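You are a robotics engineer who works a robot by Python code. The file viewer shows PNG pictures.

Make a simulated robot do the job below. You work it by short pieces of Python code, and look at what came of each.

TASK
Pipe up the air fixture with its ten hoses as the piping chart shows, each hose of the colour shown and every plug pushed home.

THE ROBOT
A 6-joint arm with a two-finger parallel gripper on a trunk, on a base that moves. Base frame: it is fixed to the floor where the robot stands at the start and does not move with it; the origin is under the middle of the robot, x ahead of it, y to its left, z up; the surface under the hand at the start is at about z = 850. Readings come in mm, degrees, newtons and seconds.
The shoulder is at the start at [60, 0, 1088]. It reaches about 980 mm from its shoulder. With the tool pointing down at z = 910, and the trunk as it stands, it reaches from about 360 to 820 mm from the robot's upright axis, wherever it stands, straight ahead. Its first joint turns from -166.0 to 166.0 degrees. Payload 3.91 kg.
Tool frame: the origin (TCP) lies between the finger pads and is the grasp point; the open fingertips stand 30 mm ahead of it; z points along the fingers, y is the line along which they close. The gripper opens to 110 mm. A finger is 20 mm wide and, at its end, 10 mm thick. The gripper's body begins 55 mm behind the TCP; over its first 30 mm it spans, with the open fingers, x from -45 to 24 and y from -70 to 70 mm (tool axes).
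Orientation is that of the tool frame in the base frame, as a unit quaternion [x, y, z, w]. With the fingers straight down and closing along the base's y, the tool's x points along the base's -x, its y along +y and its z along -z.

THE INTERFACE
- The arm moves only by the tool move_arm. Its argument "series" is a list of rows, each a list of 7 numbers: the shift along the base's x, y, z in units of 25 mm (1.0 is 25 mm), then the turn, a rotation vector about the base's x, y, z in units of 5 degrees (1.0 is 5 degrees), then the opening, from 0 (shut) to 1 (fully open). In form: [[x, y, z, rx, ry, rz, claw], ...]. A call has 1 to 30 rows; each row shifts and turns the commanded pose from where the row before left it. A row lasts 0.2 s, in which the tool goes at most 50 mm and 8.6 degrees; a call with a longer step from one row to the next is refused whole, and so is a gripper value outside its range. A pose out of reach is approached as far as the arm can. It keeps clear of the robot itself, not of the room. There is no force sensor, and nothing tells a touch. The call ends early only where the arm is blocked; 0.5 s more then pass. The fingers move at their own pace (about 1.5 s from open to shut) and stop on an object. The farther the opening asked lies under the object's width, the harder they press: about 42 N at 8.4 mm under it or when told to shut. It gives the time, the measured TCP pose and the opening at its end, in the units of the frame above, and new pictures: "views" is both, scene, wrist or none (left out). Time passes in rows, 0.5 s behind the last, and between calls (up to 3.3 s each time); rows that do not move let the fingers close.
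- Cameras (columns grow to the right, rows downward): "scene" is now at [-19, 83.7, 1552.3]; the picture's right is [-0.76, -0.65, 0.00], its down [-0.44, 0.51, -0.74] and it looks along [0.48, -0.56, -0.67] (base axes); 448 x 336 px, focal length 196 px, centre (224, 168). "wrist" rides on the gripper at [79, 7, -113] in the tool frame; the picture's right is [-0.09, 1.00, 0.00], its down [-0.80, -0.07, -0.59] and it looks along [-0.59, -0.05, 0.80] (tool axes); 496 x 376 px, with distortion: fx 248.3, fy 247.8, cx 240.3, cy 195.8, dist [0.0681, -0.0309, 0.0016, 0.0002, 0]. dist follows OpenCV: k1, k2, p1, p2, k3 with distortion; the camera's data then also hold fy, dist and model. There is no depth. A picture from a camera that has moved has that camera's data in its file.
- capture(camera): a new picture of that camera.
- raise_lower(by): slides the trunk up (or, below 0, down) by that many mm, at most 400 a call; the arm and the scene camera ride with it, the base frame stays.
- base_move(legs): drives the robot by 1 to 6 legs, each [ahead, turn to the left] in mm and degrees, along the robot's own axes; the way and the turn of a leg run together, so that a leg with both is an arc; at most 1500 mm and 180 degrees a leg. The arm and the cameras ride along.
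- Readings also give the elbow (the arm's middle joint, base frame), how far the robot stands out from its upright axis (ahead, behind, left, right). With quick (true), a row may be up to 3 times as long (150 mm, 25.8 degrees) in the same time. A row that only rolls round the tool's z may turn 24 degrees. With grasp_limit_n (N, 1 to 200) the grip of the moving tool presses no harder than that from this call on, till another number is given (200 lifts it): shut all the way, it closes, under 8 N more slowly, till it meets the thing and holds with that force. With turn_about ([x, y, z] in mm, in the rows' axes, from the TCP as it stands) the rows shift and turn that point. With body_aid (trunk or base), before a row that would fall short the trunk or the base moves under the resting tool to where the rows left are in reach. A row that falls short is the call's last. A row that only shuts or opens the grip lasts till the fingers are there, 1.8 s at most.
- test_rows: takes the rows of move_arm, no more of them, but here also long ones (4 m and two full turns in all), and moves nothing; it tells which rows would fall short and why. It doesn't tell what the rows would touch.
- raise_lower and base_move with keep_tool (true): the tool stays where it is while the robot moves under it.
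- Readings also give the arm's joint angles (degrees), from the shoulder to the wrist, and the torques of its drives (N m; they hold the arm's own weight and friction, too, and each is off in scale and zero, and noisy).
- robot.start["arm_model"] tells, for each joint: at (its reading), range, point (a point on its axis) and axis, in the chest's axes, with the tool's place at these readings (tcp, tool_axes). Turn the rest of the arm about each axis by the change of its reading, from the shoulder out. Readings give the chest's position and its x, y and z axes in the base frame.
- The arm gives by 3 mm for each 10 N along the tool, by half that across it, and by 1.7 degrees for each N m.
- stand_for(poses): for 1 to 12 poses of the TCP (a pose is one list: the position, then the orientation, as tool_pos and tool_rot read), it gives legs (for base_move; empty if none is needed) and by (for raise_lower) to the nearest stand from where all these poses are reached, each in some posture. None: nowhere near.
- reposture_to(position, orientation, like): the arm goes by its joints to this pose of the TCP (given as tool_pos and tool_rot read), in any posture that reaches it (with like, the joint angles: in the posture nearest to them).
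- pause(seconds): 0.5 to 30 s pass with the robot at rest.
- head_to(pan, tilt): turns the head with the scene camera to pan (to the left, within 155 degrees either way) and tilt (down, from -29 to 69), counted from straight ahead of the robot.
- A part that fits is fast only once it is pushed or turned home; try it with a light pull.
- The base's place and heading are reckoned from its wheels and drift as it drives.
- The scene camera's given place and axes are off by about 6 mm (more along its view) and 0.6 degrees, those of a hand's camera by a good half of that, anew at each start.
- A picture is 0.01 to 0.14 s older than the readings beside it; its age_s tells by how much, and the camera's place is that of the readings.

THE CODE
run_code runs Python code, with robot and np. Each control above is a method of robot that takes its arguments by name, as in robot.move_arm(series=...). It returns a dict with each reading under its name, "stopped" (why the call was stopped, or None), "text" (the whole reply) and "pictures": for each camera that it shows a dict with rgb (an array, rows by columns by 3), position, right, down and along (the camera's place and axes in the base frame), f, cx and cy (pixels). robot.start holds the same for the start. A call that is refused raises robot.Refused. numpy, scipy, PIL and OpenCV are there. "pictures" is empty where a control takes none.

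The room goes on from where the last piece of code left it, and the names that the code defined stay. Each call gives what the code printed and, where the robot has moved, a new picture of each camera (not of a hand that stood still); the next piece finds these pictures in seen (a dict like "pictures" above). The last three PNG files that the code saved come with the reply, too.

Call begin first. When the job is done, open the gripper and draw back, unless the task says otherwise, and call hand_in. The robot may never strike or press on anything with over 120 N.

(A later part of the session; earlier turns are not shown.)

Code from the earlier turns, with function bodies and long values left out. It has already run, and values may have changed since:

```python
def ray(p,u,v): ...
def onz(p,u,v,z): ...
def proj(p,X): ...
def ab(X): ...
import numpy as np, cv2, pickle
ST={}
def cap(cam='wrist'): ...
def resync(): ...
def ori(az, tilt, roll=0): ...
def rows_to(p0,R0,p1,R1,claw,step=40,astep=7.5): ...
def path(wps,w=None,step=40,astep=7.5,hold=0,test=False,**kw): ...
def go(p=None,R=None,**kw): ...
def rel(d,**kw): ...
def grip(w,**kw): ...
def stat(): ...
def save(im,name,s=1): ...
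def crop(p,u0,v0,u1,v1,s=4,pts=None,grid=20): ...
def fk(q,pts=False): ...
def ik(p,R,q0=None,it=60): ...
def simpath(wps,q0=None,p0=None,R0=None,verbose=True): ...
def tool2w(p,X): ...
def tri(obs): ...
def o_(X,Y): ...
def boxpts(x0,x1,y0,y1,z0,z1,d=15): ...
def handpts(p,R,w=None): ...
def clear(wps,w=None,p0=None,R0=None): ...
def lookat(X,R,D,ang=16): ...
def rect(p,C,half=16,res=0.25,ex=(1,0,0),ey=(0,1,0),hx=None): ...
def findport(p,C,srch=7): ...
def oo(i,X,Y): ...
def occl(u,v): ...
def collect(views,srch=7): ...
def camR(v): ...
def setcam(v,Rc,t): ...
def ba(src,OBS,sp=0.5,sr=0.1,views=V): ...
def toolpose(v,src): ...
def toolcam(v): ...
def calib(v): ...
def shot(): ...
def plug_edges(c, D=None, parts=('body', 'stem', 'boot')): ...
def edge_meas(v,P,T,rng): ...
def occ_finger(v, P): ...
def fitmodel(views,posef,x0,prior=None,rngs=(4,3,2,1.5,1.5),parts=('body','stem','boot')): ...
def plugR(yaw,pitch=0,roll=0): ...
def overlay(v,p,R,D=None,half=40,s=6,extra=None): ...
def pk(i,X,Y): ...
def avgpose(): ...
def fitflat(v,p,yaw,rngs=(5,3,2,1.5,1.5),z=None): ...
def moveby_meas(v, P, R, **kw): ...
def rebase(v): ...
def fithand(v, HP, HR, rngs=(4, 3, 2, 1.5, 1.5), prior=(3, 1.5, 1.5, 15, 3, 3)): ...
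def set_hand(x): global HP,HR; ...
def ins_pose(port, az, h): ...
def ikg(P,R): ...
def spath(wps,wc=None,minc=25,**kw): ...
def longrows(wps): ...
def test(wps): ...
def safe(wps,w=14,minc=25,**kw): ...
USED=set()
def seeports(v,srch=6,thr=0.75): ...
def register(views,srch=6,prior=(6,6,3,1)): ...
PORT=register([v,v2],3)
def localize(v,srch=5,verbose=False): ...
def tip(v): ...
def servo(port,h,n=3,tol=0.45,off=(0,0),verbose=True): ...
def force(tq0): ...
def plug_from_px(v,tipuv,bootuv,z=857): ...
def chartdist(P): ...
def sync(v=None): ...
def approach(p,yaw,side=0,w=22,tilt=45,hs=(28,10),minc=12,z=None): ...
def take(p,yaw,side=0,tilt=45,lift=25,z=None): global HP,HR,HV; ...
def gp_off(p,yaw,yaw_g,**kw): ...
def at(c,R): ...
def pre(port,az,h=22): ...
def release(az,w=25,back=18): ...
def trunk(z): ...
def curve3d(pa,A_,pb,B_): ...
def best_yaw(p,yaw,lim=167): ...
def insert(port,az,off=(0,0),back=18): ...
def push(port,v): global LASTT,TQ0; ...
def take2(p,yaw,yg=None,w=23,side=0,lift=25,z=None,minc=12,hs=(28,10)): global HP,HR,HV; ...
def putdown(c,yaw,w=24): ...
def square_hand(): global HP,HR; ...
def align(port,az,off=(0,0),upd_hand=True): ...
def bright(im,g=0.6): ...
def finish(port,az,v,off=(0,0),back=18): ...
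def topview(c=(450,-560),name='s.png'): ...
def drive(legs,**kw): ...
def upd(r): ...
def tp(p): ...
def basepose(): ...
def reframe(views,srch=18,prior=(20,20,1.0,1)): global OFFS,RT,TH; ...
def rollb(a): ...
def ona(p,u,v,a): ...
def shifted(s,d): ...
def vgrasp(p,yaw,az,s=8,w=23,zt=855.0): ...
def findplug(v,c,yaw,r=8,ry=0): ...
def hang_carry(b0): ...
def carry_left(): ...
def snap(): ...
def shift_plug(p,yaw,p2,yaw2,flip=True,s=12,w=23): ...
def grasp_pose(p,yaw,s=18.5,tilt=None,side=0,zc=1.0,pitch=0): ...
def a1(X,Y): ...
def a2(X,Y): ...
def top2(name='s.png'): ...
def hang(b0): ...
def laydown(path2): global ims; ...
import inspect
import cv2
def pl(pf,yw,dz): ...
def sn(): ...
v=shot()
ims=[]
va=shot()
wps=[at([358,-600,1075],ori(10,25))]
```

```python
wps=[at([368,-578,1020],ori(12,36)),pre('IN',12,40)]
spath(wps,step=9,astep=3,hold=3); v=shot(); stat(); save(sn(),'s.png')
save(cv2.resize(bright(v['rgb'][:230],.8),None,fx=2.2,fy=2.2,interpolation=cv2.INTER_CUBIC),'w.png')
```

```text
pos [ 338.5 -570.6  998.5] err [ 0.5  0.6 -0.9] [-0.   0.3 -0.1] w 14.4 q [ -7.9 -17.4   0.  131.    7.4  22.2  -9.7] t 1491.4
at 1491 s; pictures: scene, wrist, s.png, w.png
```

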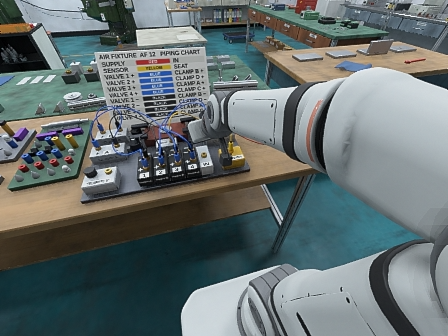

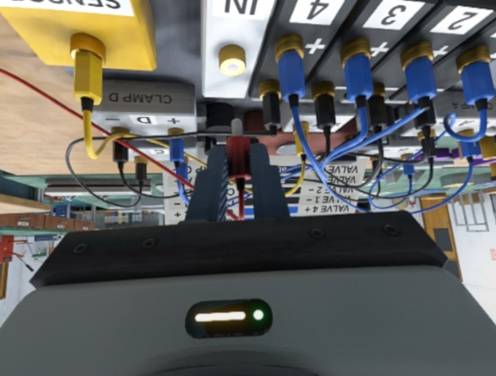

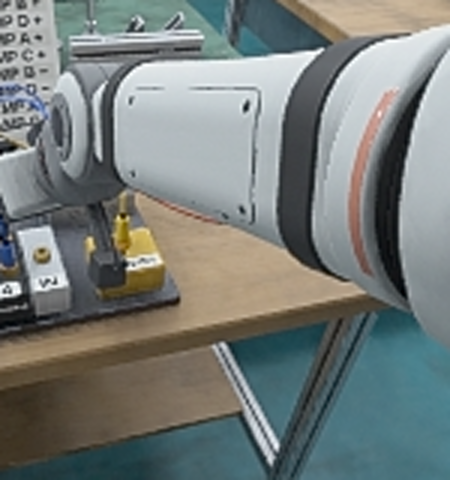

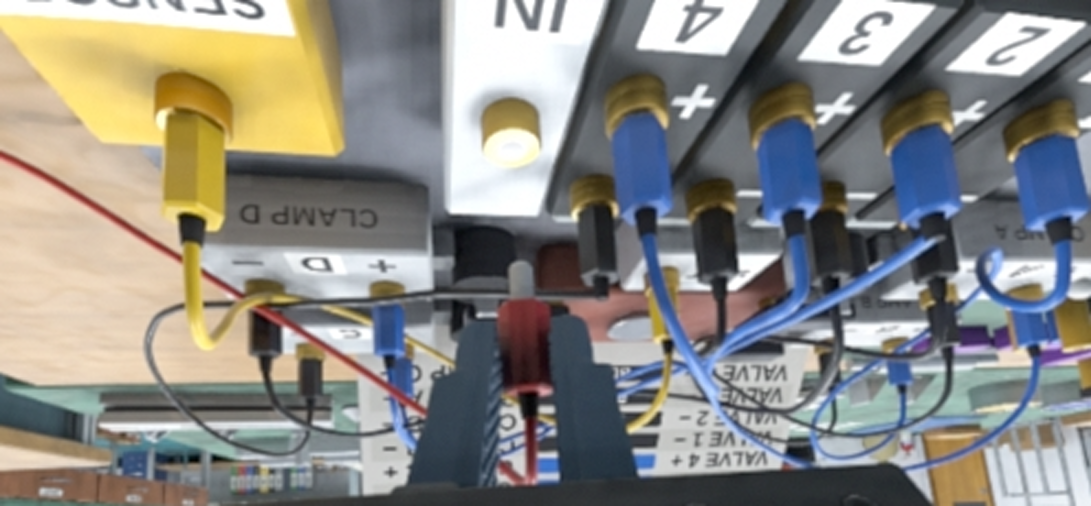

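```python
v=align('IN',12); save(crop(v,190,80,300,190,s=8,grid=20,pts=None),'w.png'); print(proj(v,PORT['IN'][None]) if True else ''); stat()
```

```text
hand [ 1.4  0.1  0.   1.5 -0.1 -0. ] 44 0.16
  aligned [ 0.6 -0.9  3.8] ['IN']
[[237.3 115. ]]
pos [ 338.3 -572.9  964.2] err [ 0.5 -1.2  0.7] [-0.  -0.2 -0.1] w 14.4 q [ -7.8 -15.4   0.  135.4  10.6  15.3 -13.2] t 1495.2
at 1495 s; pictures: scene, wrist, w.png
```

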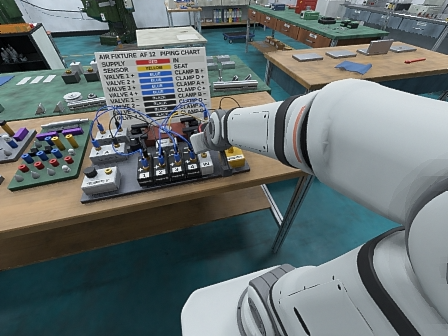

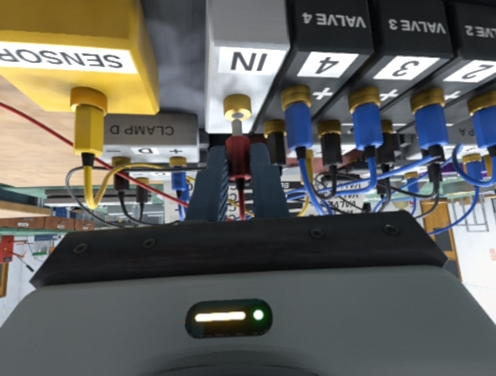

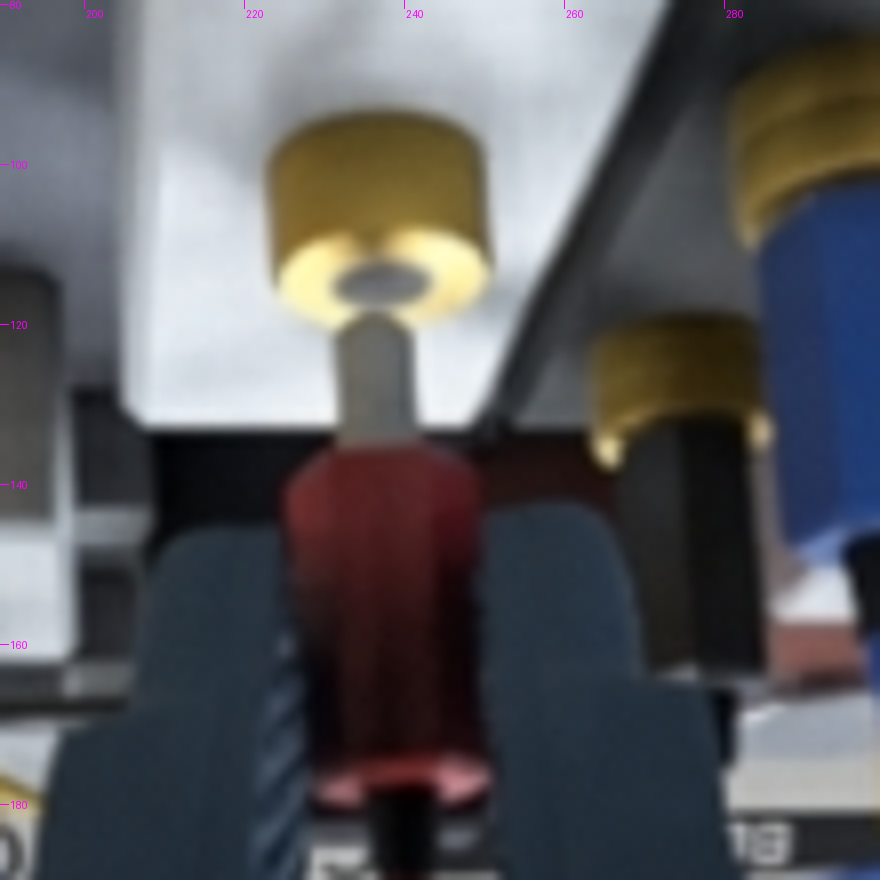

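```python
v=servo('IN',2.5,n=2,off=(0,0),verbose=False); print(tip(v)-PORT['IN'])
ok=finish('IN',12,v,back=14); print(ok); stat()
```

```text
[0.8 0.3 2. ]
  push [(-0.9, 1), (-2.6, 0), (-3.3, 1), (-4.1, 3), (-6.9, 4), (-7.4, 7), (-9.3, 10), (-11.8, 10), (-13.9, 13), (-14.0, 18), (-14.5, 23)] xy [0.2 0.1]
  pull [  0.6   0.1 -13.9] [-1.2  0.6 -5.4]
True
pos [ 325.7 -575.8  955.4] err [ 0.4 -2.   0. ] [-0.1 -0.1 -0.1] w 25.5 q [ -7.4 -16.9   0.  137.8  12.2  14.9 -15.1] t 1505.1
at 1505 s; pictures: scene, wrist, w.png
```

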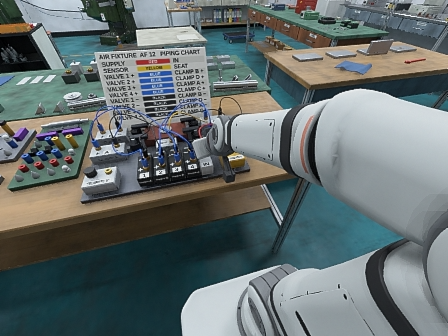

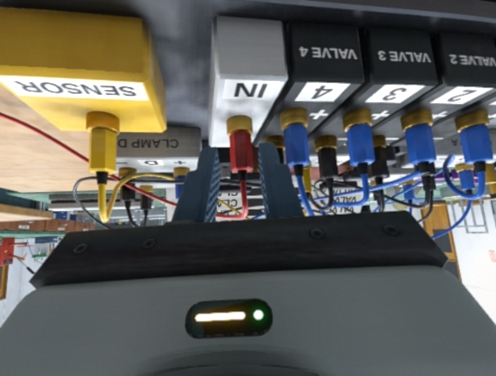

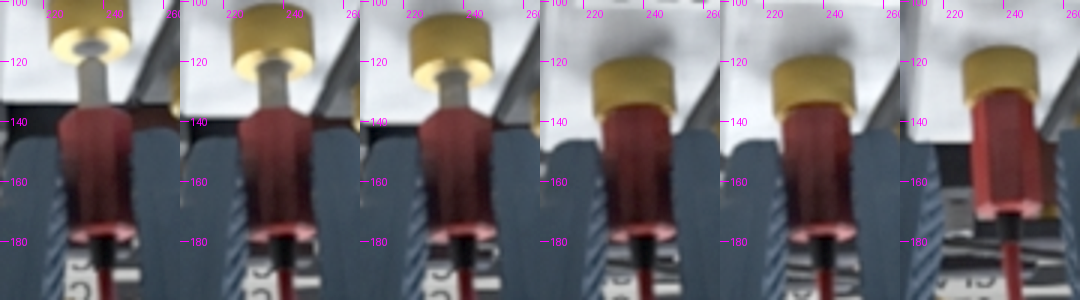

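```python
wps=[([324,-576,985],ori(12,42)),([328,-578,1050],ori(12,30)),([335,-600,1120],ori(10,12)),([370,-800,1120],ori(10,-10))]
simpath(wps); spath(wps,step=18,astep=4,hold=1); grip(80); trunk(1000); v=sync()
save(crop(v,0,0,496,235,s=2,grid=40),'w.png'); stat()
```

```text
wp [ 324. -576.  985.] q [ -7.5 -18.3   0.  132.9   7.5  23.7 -10.3] margin 14 err 0.1 jump 9
  wp [ 328. -578. 1050.] q [ -7.5 -15.4   0.  116.4   3.   49.1  -5.9] margin 14 err 0.1 jump 9
  wp [ 335. -600. 1120.] q [-4.9 -5.9  0.  93.5  1.1 80.5 -5.2] margin 14 err 0.1 jump 9
  wp [ 370. -800. 1120.] q [ 18.1  14.5   0.   69.1  -4.9 105.2 -29. ] margin 10 err 0.1 jump 9
pos [ 370.6 -800.8 1118. ] err [ 0.4  0.4 -0.6] [-0.1  0.  -0. ] w 79.9 q [ 18.2  14.    0.   90.7  -4.7  83.8 -27.5] t 1514.3
at 1514 s; pictures: scene, wrist, w.png
```

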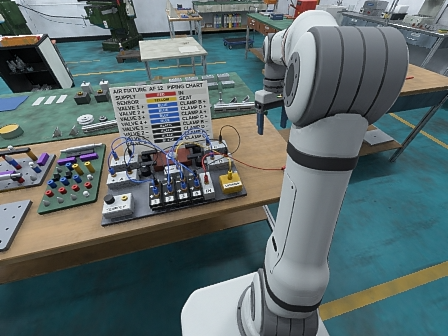

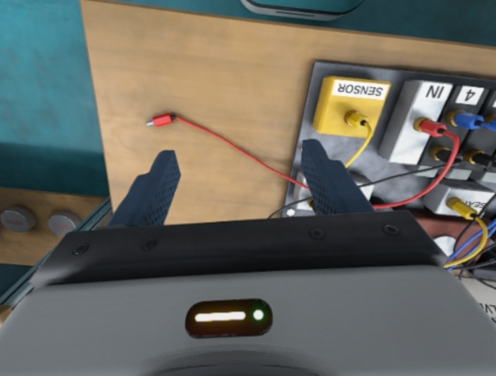

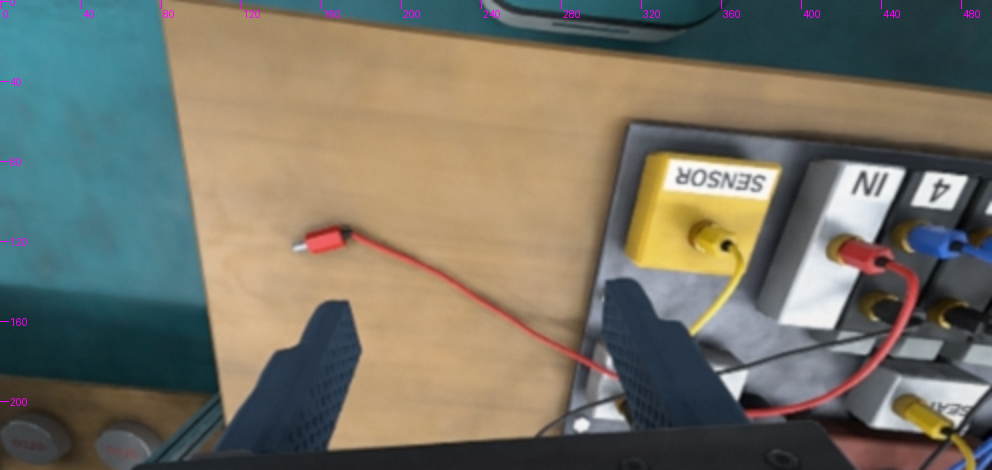

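```python
p,yaw,L=plug_from_px(v,(146,124),(176,116.5)); print(p,yaw,L)
p,yaw,info=findplug(v,p,yaw,r=4,ry=10); print(p,yaw,info['n'],info['med']); PL=(p.copy(),yaw)
boot=p-plugR(yaw)[:,0]*35; h=onz(v,205,129,853); d=boot-h; y2=np.degrees(np.arctan2(d[1],d[0])); print(boot,h,y2)
p2=boot+plugR(y2)[:,0]*35; print(p2)
c=p-plugR(yaw)[:,0]*12
simpath([(np.r_[c[:2],1000],ori(yaw+180,0)),(np.r_[c[:2],883],None),(np.r_[c[:2],883],ori(y2+180,0))])
P_,R_=grasp_pose(p2,y2); simpath([(P_+[0,0,100],R_),(P_,R_)])
```

```text
[ 399.2 -932.8  857. ] -70.77230225893967 48.37500893690225
[ 397.9 -931.8  857. ] -71.7141007998459 63 0.17
[ 386.9 -898.6  857. ] [ 402.5 -855.8  853. ] -110.00962297677131
[ 374.9 -931.5  857. ]
  wp [ 394.1 -920.4 1000. ] q [  31.3   24.6    0.    93.8   -0.    61.5 -139.6] margin 32 err 0.2 jump 7
  wp [ 394.1 -920.4  883. ] q [  31.3   33.1    0.   100.3   -0.    46.6 -139.6] margin 32 err 0.2 jump 7
  wp [ 394.1 -920.4  883. ] q [  31.3   33.1    0.   100.3   -0.    46.6 -101.3] margin 32 err 0.2 jump 7
  wp [ 386.1 -900.8  979.3] q [ 14.   27.5   0.  103.4 -50.4  66.  -55.5] margin 32 err 0.0 jump 5
  wp [ 386.1 -900.8  879.3] q [ 14.   36.9   0.  106.2 -55.5  58.6 -44.4] margin 32 err 0.0 jump 5
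at 1514 s; pictures: none, as the robot has not moved
```

```python
spath([([390,-910,1050],ori(100,0))],w=23,step=22,astep=8)
p,yaw=shift_plug(PL[0],PL[1],np.array([376,-930,857.]),-107,flip=True)
P_,R_=grasp_pose(p,yaw); wps=[(ST['cpos']+[0,0,50],None),(P_+[0,0,90],R_),(P_+[0,0,50],R_)]; spath(wps,w=23,hold=2); v=sync()
p,yaw,info=findplug(v,p,yaw,r=3,ry=5); print(p,yaw,info['n'],info['med']); PL=(p.copy(),yaw)
save(overlay(v,p,plugR(yaw),half=50,s=5),'o.png')
```

```text
refit [ 1.4 -1.   0. ] 1.1 63 0.21
  at [ 0.4 -0.   0.2] [-0.3 -0.5 -0.   0.2  0.  -0.   0. ]
  w 14.4
  shifted [ 375.8 -929.6  857. ] -111.2 66 0.29
[ 375.6 -929.5  857. ] -110.4559185835848 69 0.14
at 1529 s; pictures: scene, wrist, s.png, o.png
```

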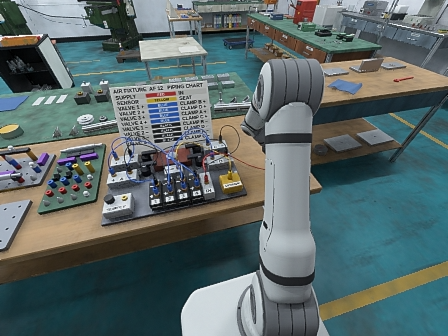

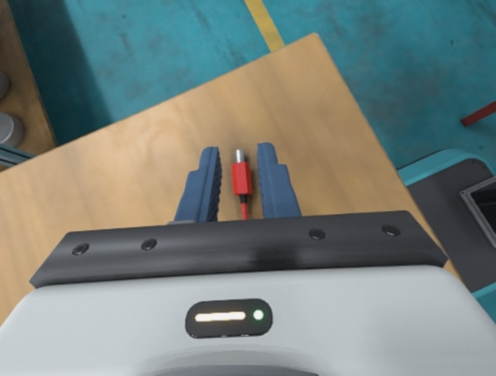

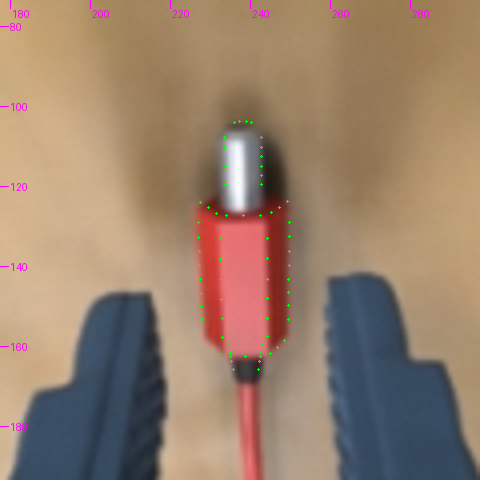

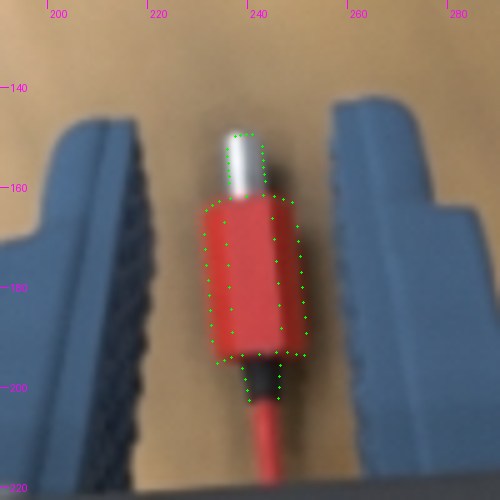

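```python
take2(PL[0],PL[1],w=23); stat()
ims=[]
spath([at([375,-900,980],ori(65,-35)),at([372,-850,1080],ori(45,-15))],step=12,astep=4,hold=1); trunk(1120); ims.append(sn())
wps=[at([365,-760,1200],ori(20,5))]; spath(wps,step=12,astep=4,hold=2); ims.append(sn()); save(np.hstack(ims),'s.png'); stat()
```

```text
h 28 d [-0.1  0.   0. ] 0.0 68 0.16
  h 10 d [0. 0. 0.] 0.0 68 0.17
  touch [(1.8, -0.1), (1.9, -0.2), (0.8, 0.9), (0.6, 2.8), (0.8, 6.5)] closed 0.4 5.8 HP [ 7.8  0.  38.4] 63 0.18
  w 14.4 inhand [-0.1 -0.5 -0.  -2.4 -0.1 -1.3] 49 0.19
  w 14.4 lifted [-0.1 -0.7 -0.   0.  -0.2 -1.7] 50 0.24 HP [ 7.8 -0.1 38.4]
pos [ 388.  -898.2  901.4] err [1.1 0.7 0.6] [-0.4  0.1 -0.1] w 14.4 q [ 13.7  34.6   0.  105.7 -54.1  60.8 -46.5] t 1536.8
pos [ 369.8 -757.5 1237.9] err [ 0.7  0.9 -1. ] [ 0.2  0.  -0.3] w 14.4 q [ 16.6   5.5   0.  101.4   3.5  69.1 -37.6] t 1547.0
at 1547 s; pictures: scene, wrist, w.png, s.png
```

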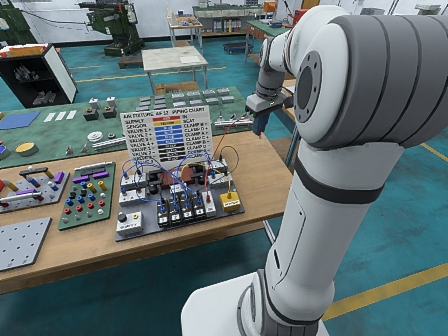

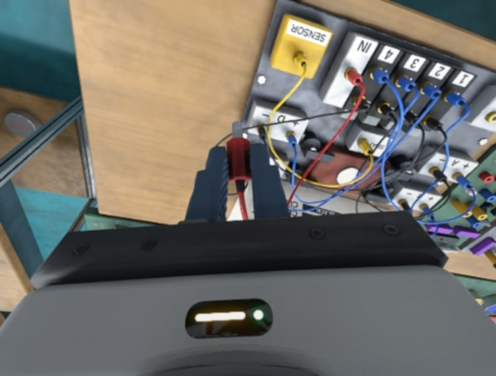

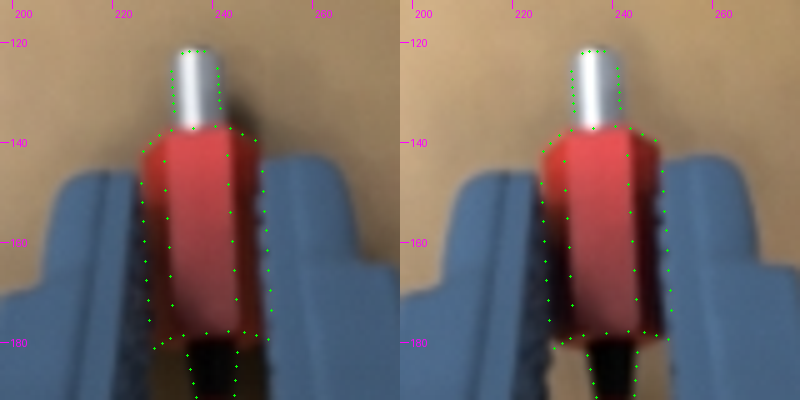

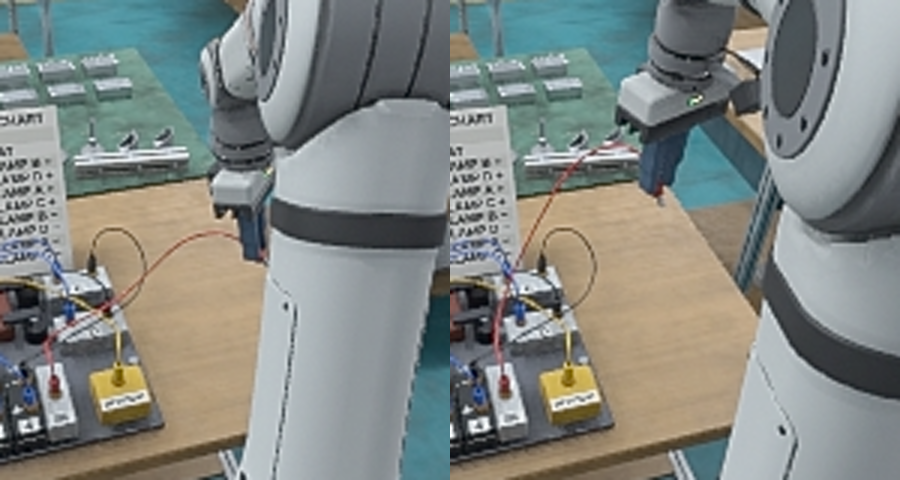

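```python
wps=[at([358,-600,1250],ori(5,10)),at([352,-430,1220],ori(-10,20)),at([355,-310,1110],ori(-12,38)),pre('SUPPLY',-12,60)]
simpath(wps+[pre('SUPPLY',-12,-14)])
spath(wps,step=11,astep=4,hold=3); v=shot(); stat()
save(cv2.resize(bright(v['rgb'][:230],.8),None,fx=2.2,fy=2.2,interpolation=cv2.INTER_CUBIC),'w.png')
```

```text
wp [ 359.  -599.8 1289.1] q [ -5.1  -1.7   0.  102.3  -0.   69.4   0.1] margin 44 err 0.0 jump 7
  wp [ 346.3 -428.9 1258.7] q [-32.4   1.4   0.  105.  -15.5  59.4  48.7] margin 41 err 0.0 jump 8
  wp [ 337.9 -306.3 1145. ] q [-51.4  14.9   0.  111.9 -49.7  46.1  96.8] margin 35 err 0.0 jump 9
  wp [ 339.9 -271.4 1018.2] q [-55.7  30.7   0.  114.2 -73.6  42.6 128.2] margin 33 err 0.0 jump 9
  wp [ 339.9 -271.4  944.2] q [-55.7  39.5   0.  114.4 -83.4  40.8 141.4] margin 31 err 0.0 jump 9
pos [ 339.8 -271.2 1015.8] err [-0.   0.2 -2.4] [ 0.2 -0.2 -0.1] w 14.4 q [-55.7  30.8   0.  114.3 -73.9  42.5 128.8] t 1560.6
at 1561 s; pictures: scene, wrist, w.png
```

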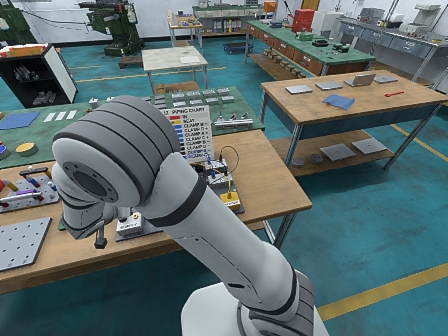

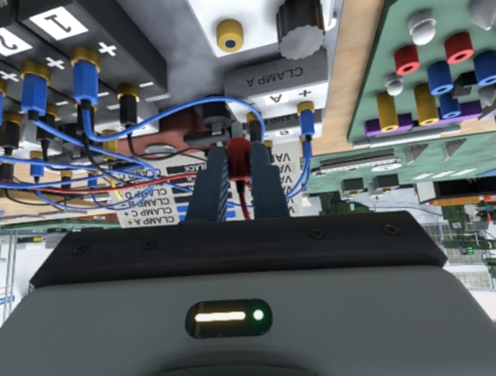

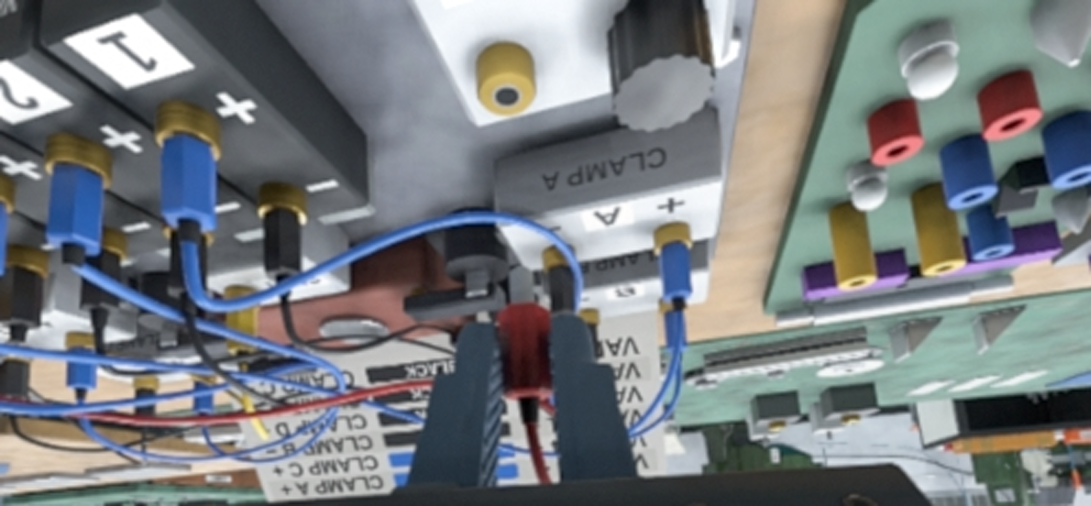

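```python
v,O=localize(shot())
for z in(915,920,925,930,935): print(z,onz(v,301.5,42,z),onz(v,279,40,z),onz(v,324,42,z))
for az in(0,5): simpath([pre('SUPPLY',az,40),pre('SUPPLY',az,-14)])
```

```text
915 [ 374.6 -227.8  915. ] [ 367.2 -242.7  915. ] [ 380.3 -212.6  915. ]
920 [ 368.2 -228.1  920. ] [ 361.1 -242.4  920. ] [ 373.7 -213.5  920. ]
925 [ 361.8 -228.4  925. ] [ 354.9 -242.1  925. ] [ 367.1 -214.3  925. ]
930 [ 355.4 -228.7  930. ] [ 348.8 -241.8  930. ] [ 360.5 -215.2  930. ]
935 [ 349. -229.  935.] [ 342.7 -241.5  935. ] [ 353.8 -216.1  935. ]
  wp [ 339.4 -275.8  998.2] q [-53.6  30.3   0.  120.1 -91.   34.4 135.2] margin 27 err 0.0 jump 6
  wp [ 339.4 -275.8  944.2] q [ -53.6   37.2    0.   120.  -100.8   35.1  147.1] margin 25 err 0.0 jump 6
  wp [ 339.4 -277.7  998.2] q [-52.4  29.3   0.  122.1 -98.4  31.5 137.6] margin 25 err 0.0 jump 10
  wp [ 339.4 -277.7  944.2] q [ -52.4   36.4    0.   122.  -109.1   33.1  150.3] margin 22 err 0.0 jump 10
at 1561 s; pictures: none, as the robot has not moved
```

```python
spath([pre('SUPPLY',0,40)],step=9,astep=3,hold=2)
ok=insert('SUPPLY',0); print(ok,len(USED)); stat()
```

```text
hand [ 0.1 -0.   0.   0.2 -0.2  0.2] 42 0.32
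  aligned [ 0.2 -0.3  2.1] []
  push [(0.5, -1), (-1.8, 0), (-2.4, 1), (-5.4, 3), (-7.5, 5), (-7.3, 8), (-8.5, 11), (-11.8, 10), (-12.9, 15), (-13.5, 20)] xy [0.5 0.7]
  pull [  0.   -0.1 -12.7] [-0.3  1.2 -5.6]
True 20
pos [ 321.9 -274.9  953.4] err [ 0.9  1.8 -0.5] [ 0.  -0.  -0.3] w 25.4 q [-55.5  34.9   0.  121.9 -98.4  35.7 146.6] t 1574.5
at 1574 s; pictures: scene, wrist, w.png
```

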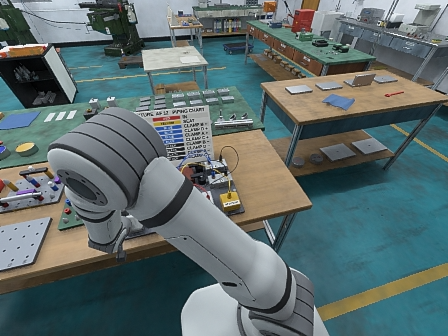

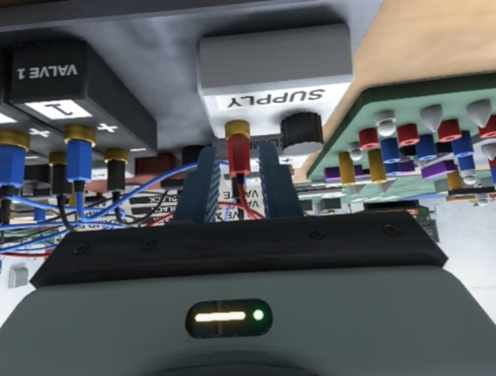

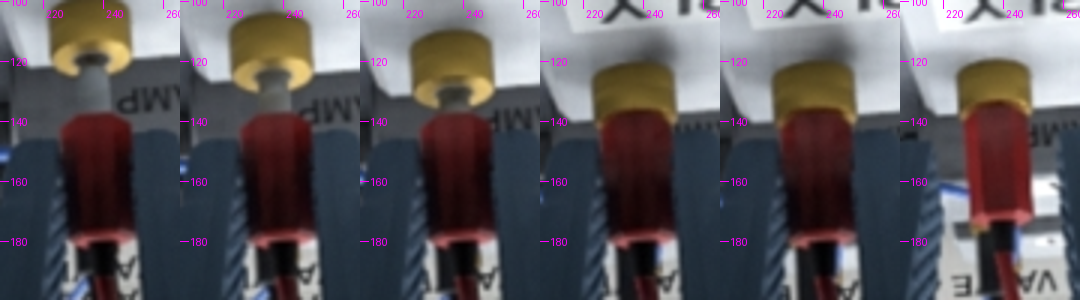

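```python
spath([([295,-275,985],None),([280,-275,1080],ori(0,40)),([330,-350,1180],ori(0,30))],step=20,astep=4,hold=1); grip(100)
spath([([430,-445,1200],ori(0,28))],step=20,astep=4,hold=3); v=sync(); stat()
im=crop(v,60,0,430,235,s=3,grid=400); save(np.ascontiguousarray(np.array(im)[::-1,::-1]),'w.png')
```

```text
pos [ 432.3 -444.4 1199.4] err [-0.2  0.1 -0.4] [-0.  0.  0.] w 99.3 q [-25.4   9.1   0.  106.7 -18.1  39.9  37.1] t 1581.3
at 1581 s; pictures: scene, wrist, w.png
```

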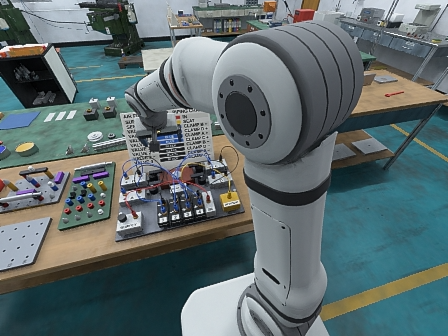

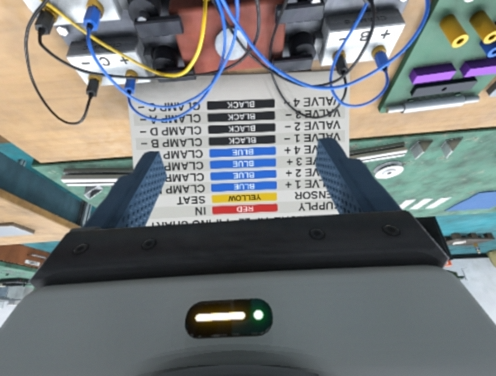

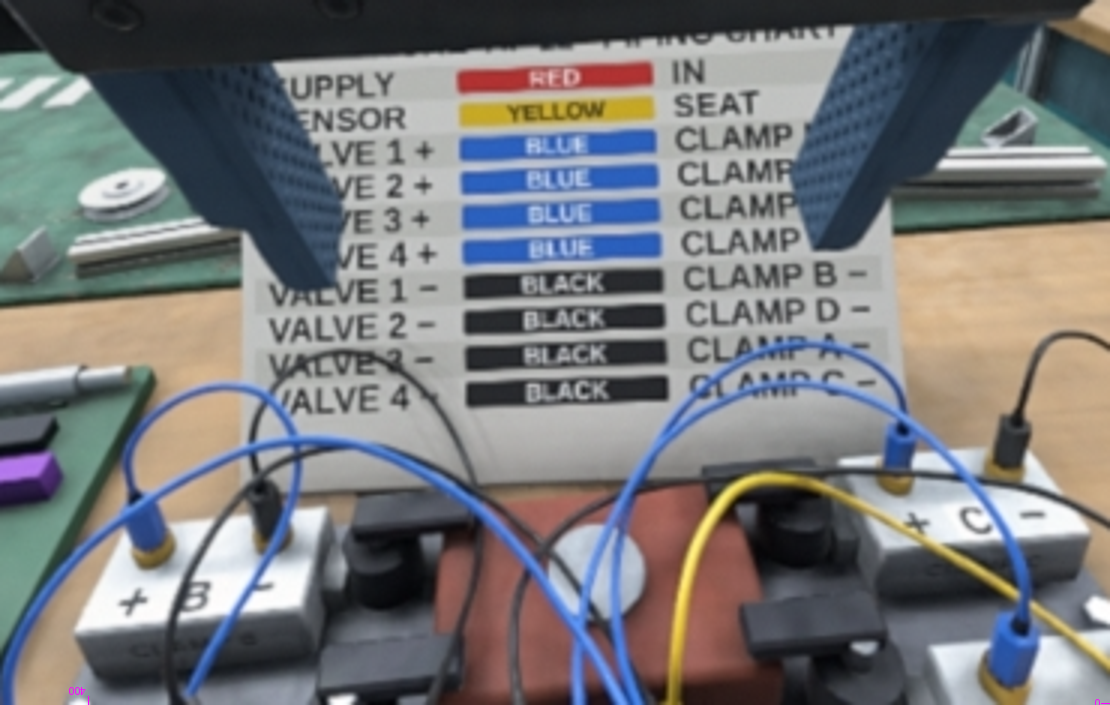

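```python
def up(v,u0=0,v0=0,u1=496,v1=235,s=2.4,g=.8): return cv2.resize(bright(np.ascontiguousarray(v['rgb'][v0:v1,u0:u1][::-1,::-1]),g),None,fx=s,fy=s,interpolation=cv2.INTER_CUBIC)
spath([([440,-500,1210],ori(0,30))],step=20,astep=4,hold=3); va=shot(); save(up(va,100,60,430,235,3),'w0.png')
spath([([400,-450,1230],ori(0,-12))],step=20,astep=5,hold=3); vb=shot(); save(up(vb),'w1.png')
spath([([500,-450,1220],ori(0,-8))],step=20,astep=5,hold=3); vc=shot(); save(up(vc),'w2.png')
```

```text
at 1587 s; pictures: scene, wrist, w0.png, w1.png, w2.png
```

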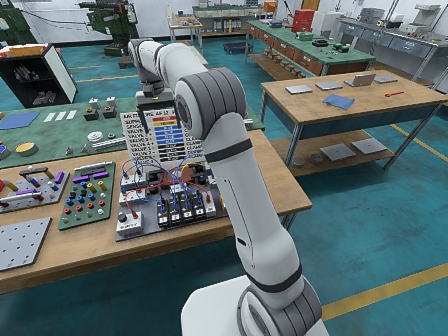

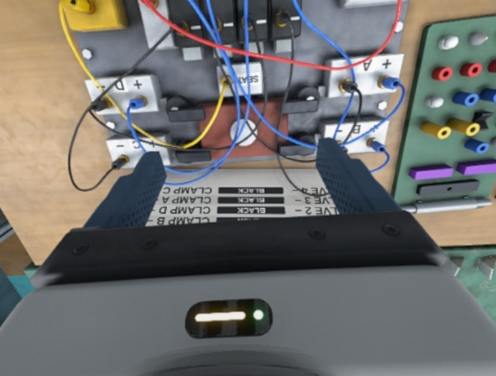

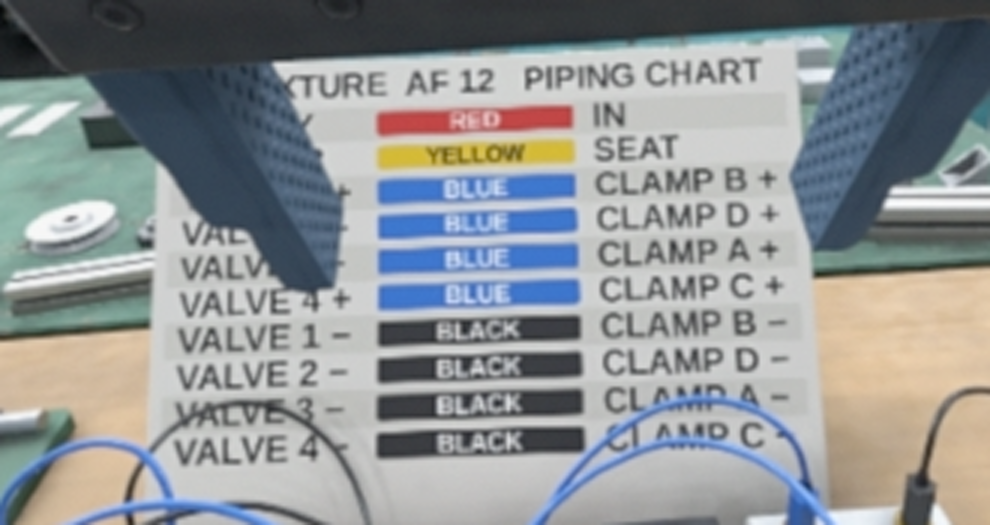

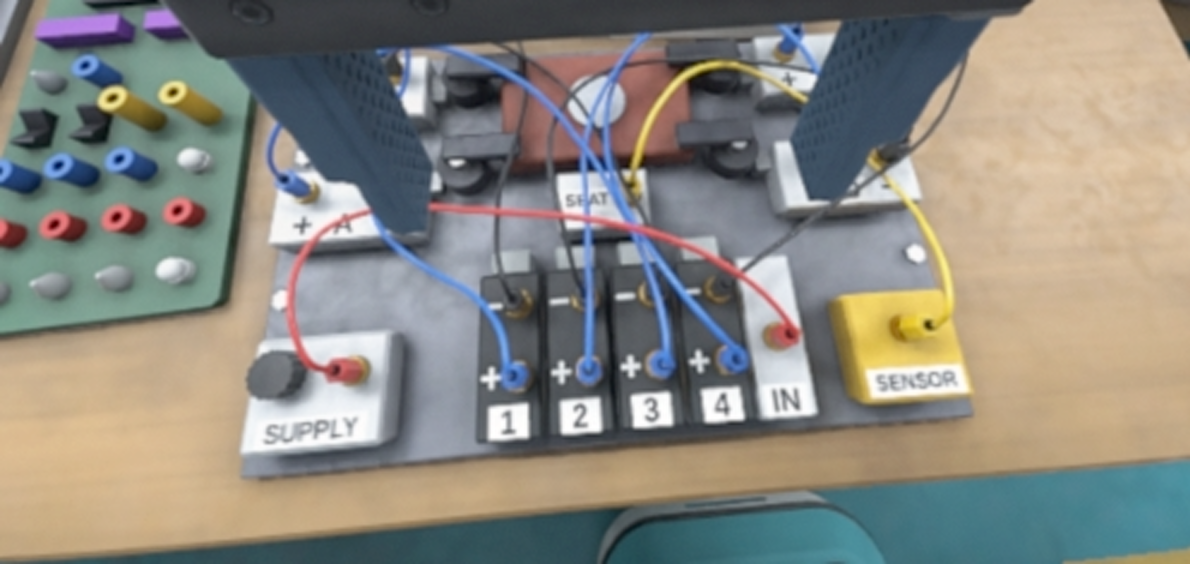

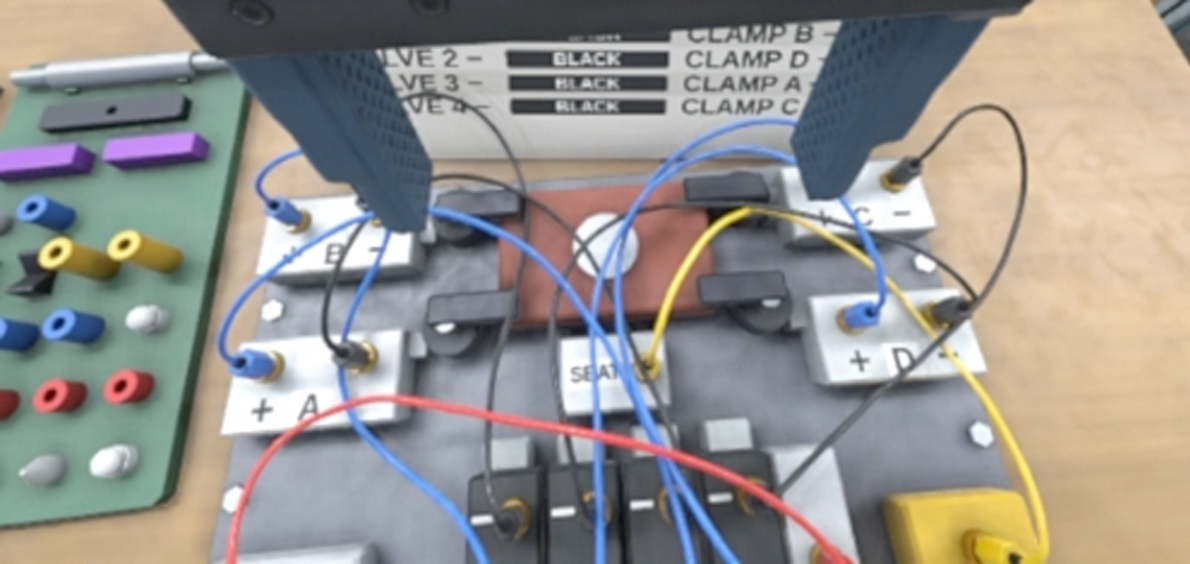

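```python
V={}
spath([([400,-300,1200],ori(-20,15)),([410,-160,1100],ori(-45,35)),([425,-160,1030],ori(-45,38))],step=20,astep=5,hold=3); V['L'],_=localize(shot())
spath([([380,-170,1100],ori(-35,35)),([285,-300,1110],ori(-15,32)),([285,-430,1080],ori(-15,28)),([285,-440,1030],ori(-15,28))],step=20,astep=5,hold=3); V['F'],_=localize(shot())
wps=[([290,-440,1150],ori(-10,20)),([340,-620,1200],ori(10,10)),([420,-820,1150],ori(60,25)),([450,-820,1030],ori(75,35))]
simpath(wps); spath(wps,step=20,astep=5,hold=3); V['R'],_=localize(shot())
for k in V: save(up(V[k],s=2.6),'w%s.png'%k)
```

```text
wp [ 290. -440. 1150.] q [-35.9  -0.8   0.  125.1 -20.9  43.4  59.6] margin 12 err 0.0 jump 13
  wp [ 340. -620. 1200.] q [ -1.9  -2.1   0.  116.6   1.7  55.6  -9. ] margin 12 err 0.0 jump 13
  wp [ 420. -820. 1150.] q [  29.9   20.2    0.    98.8   28.1   63.9 -103.1] margin 12 err 0.0 jump 13
  wp [ 450. -820. 1030.] q [  31.1   37.     0.    94.7   37.6   64.7 -127.6] margin 12 err 0.0 jump 13
at 1606 s; pictures: scene, wrist, wL.png, wF.png, wR.png
```

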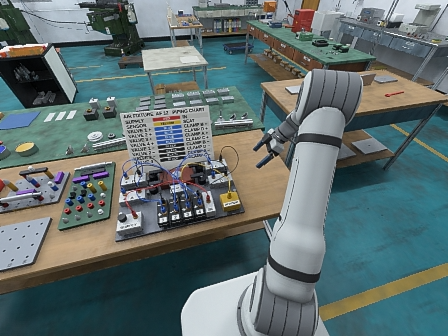

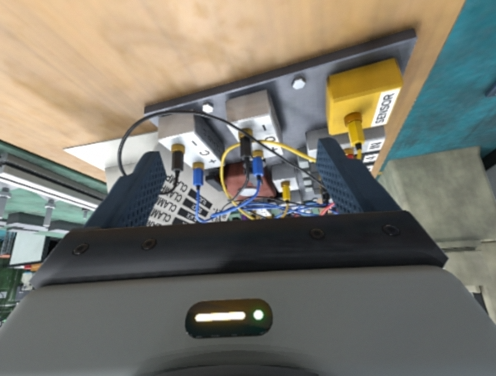

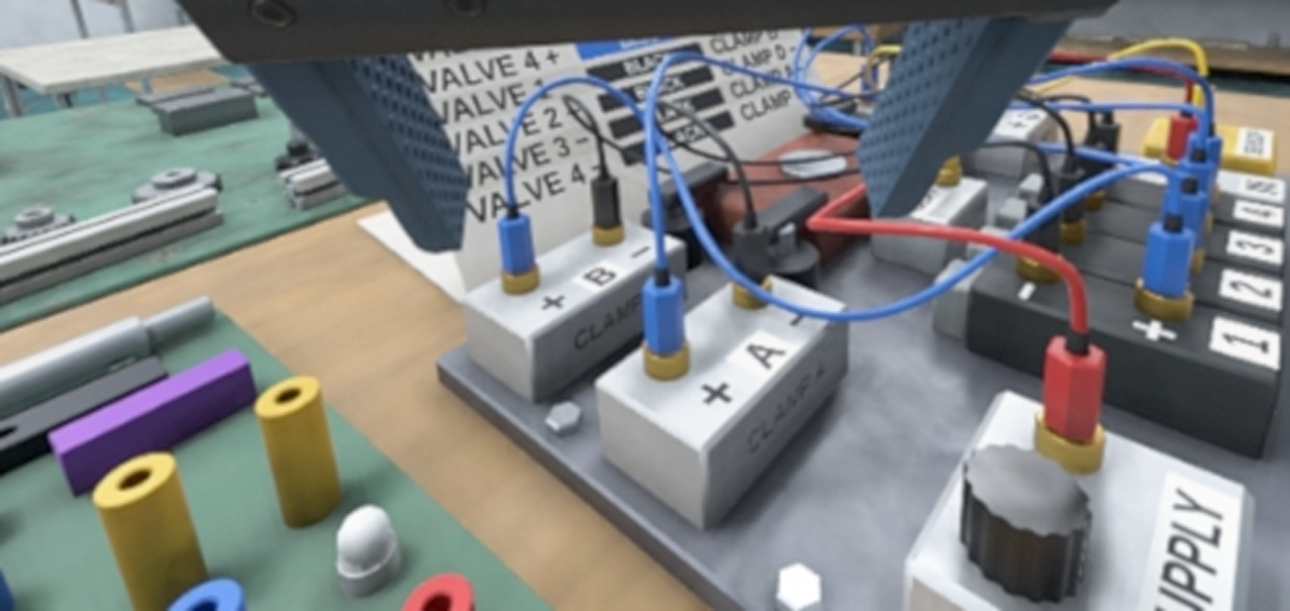

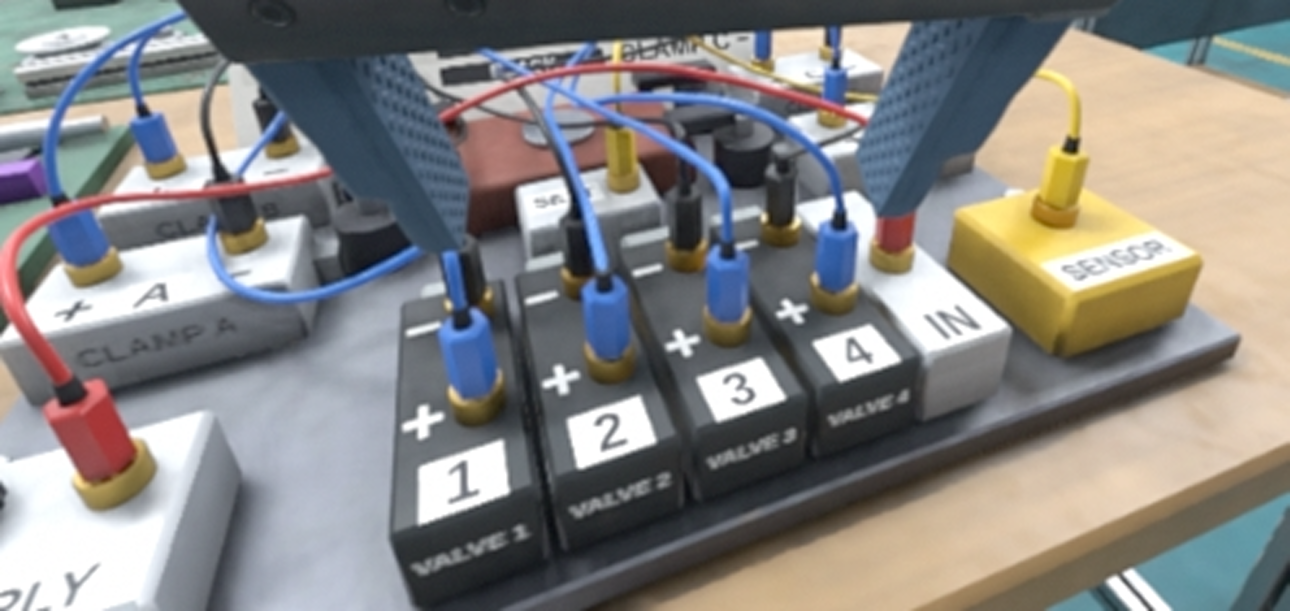

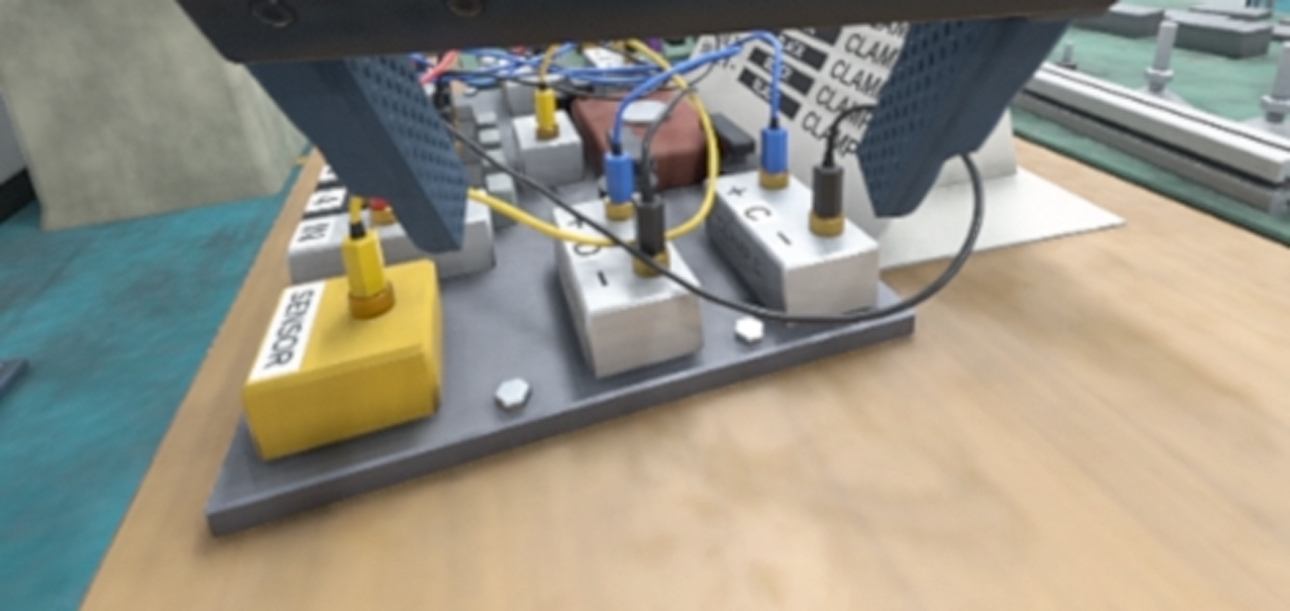

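```python
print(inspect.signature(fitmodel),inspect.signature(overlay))
def Rv(roll):
    c,s_=np.cos(np.radians(roll)),np.sin(np.radians(roll)); x=np.array([0,0,-1.]); y=np.array([-s_,c,0]); return np.c_[x,y,np.cross(x,y)]
res={}; tiles=[]
best={'SUPPLY':'L','A+':'L','A-':'F','B+':'L','B-':'L','1-':'L','1+':'F','2+':'F','3+':'F','4+':'F','2-':'F','3-':'F','4-':'F','IN':'F','SEAT':'F','SENSOR':'R','D-':'R','D+':'R','C+':'R','C-':'R'}
for k,vn in best.items():
    vv=V[vn]; P0=PORT[k]
    uv=proj(vv,(P0+[0,0,14])[None])[0]; d=np.linalg.norm(vv['position']-P0); h=int(30*248/d)+3
    im=vv['rgb']; M=np.array([[100/h,0,100-uv[0]*100/h],[0,100/h,100-uv[1]*100/h]]); t=cv2.warpAffine(bright(im,.7),M,(200,200),flags=cv2.INTER_CUBIC)
    for z in(0,27,35):
        q=proj(vv,(P0+[0,0,z])[None])[0]; q=M@np.r_[q,1]; cv2.circle(t,(int(q[0]),int(q[1])),2,(0,255,0),-1)
    t=np.ascontiguousarray(t[::-1,::-1]); cv2.putText(t,k,(3,15),0,0.55,(255,0,255),2); tiles.append(t)
save(np.vstack([np.hstack(tiles[i:i+5]) for i in range(0,20,5)]),'t.png')
```

```text
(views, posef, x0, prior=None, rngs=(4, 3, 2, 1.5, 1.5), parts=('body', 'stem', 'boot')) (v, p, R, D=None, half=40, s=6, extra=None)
at 1606 s; pictures: t.png
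```

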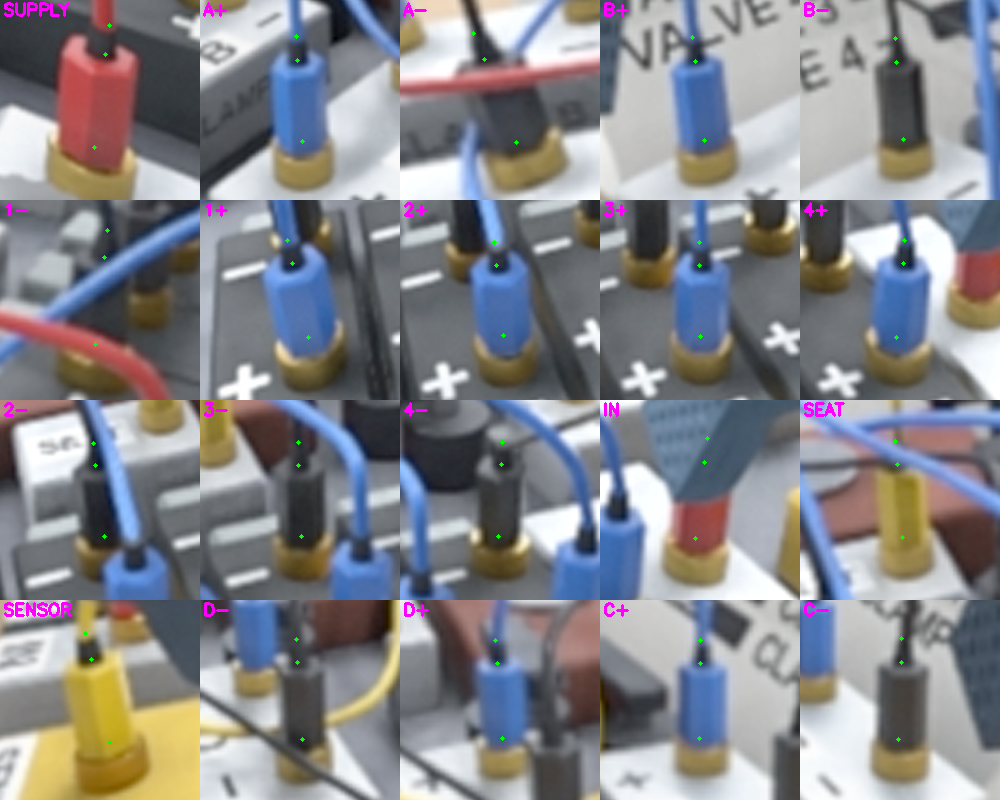

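```python
wps=[([440,-860,1150],ori(60,20)),([300,-950,1280],ori(30,0))]
simpath(wps); spath(wps,step=22,astep=6,hold=2); grip(110); upd(robot.pause(seconds=5))
upd(robot.head_to(pan=20,tilt=48)); s=cap('scene'); save(cv2.resize(bright(s['rgb'],.85),None,fx=2.6,fy=2.6,interpolation=cv2.INTER_CUBIC),'s.png')
s0=robot.start['pictures']['scene']; save(cv2.resize(bright(s0['rgb'],.85),None,fx=2.6,fy=2.6,interpolation=cv2.INTER_CUBIC),'s0.png'); stat()
```

```text
wp [ 440. -860. 1150.] q [ 30.7  24.8   0.   90.5  21.9  66.5 -99.9] margin 48 err 0.0 jump 6
  wp [ 300. -950. 1280.] q [ 40.   10.9   0.   88.1  -0.   81.  -70.1] margin 34 err 0.0 jump 6
pos [ 301.1 -950.6 1280.2] err [ 1.1 -0.6  0.2] [ 0.1 -0.3  0.2] w 110.1 q [ 40.2  11.1   0.   87.9   0.2  80.9 -70.3] t 1616.8
at 1617 s; pictures: scene, wrist, s.png, s0.png
```

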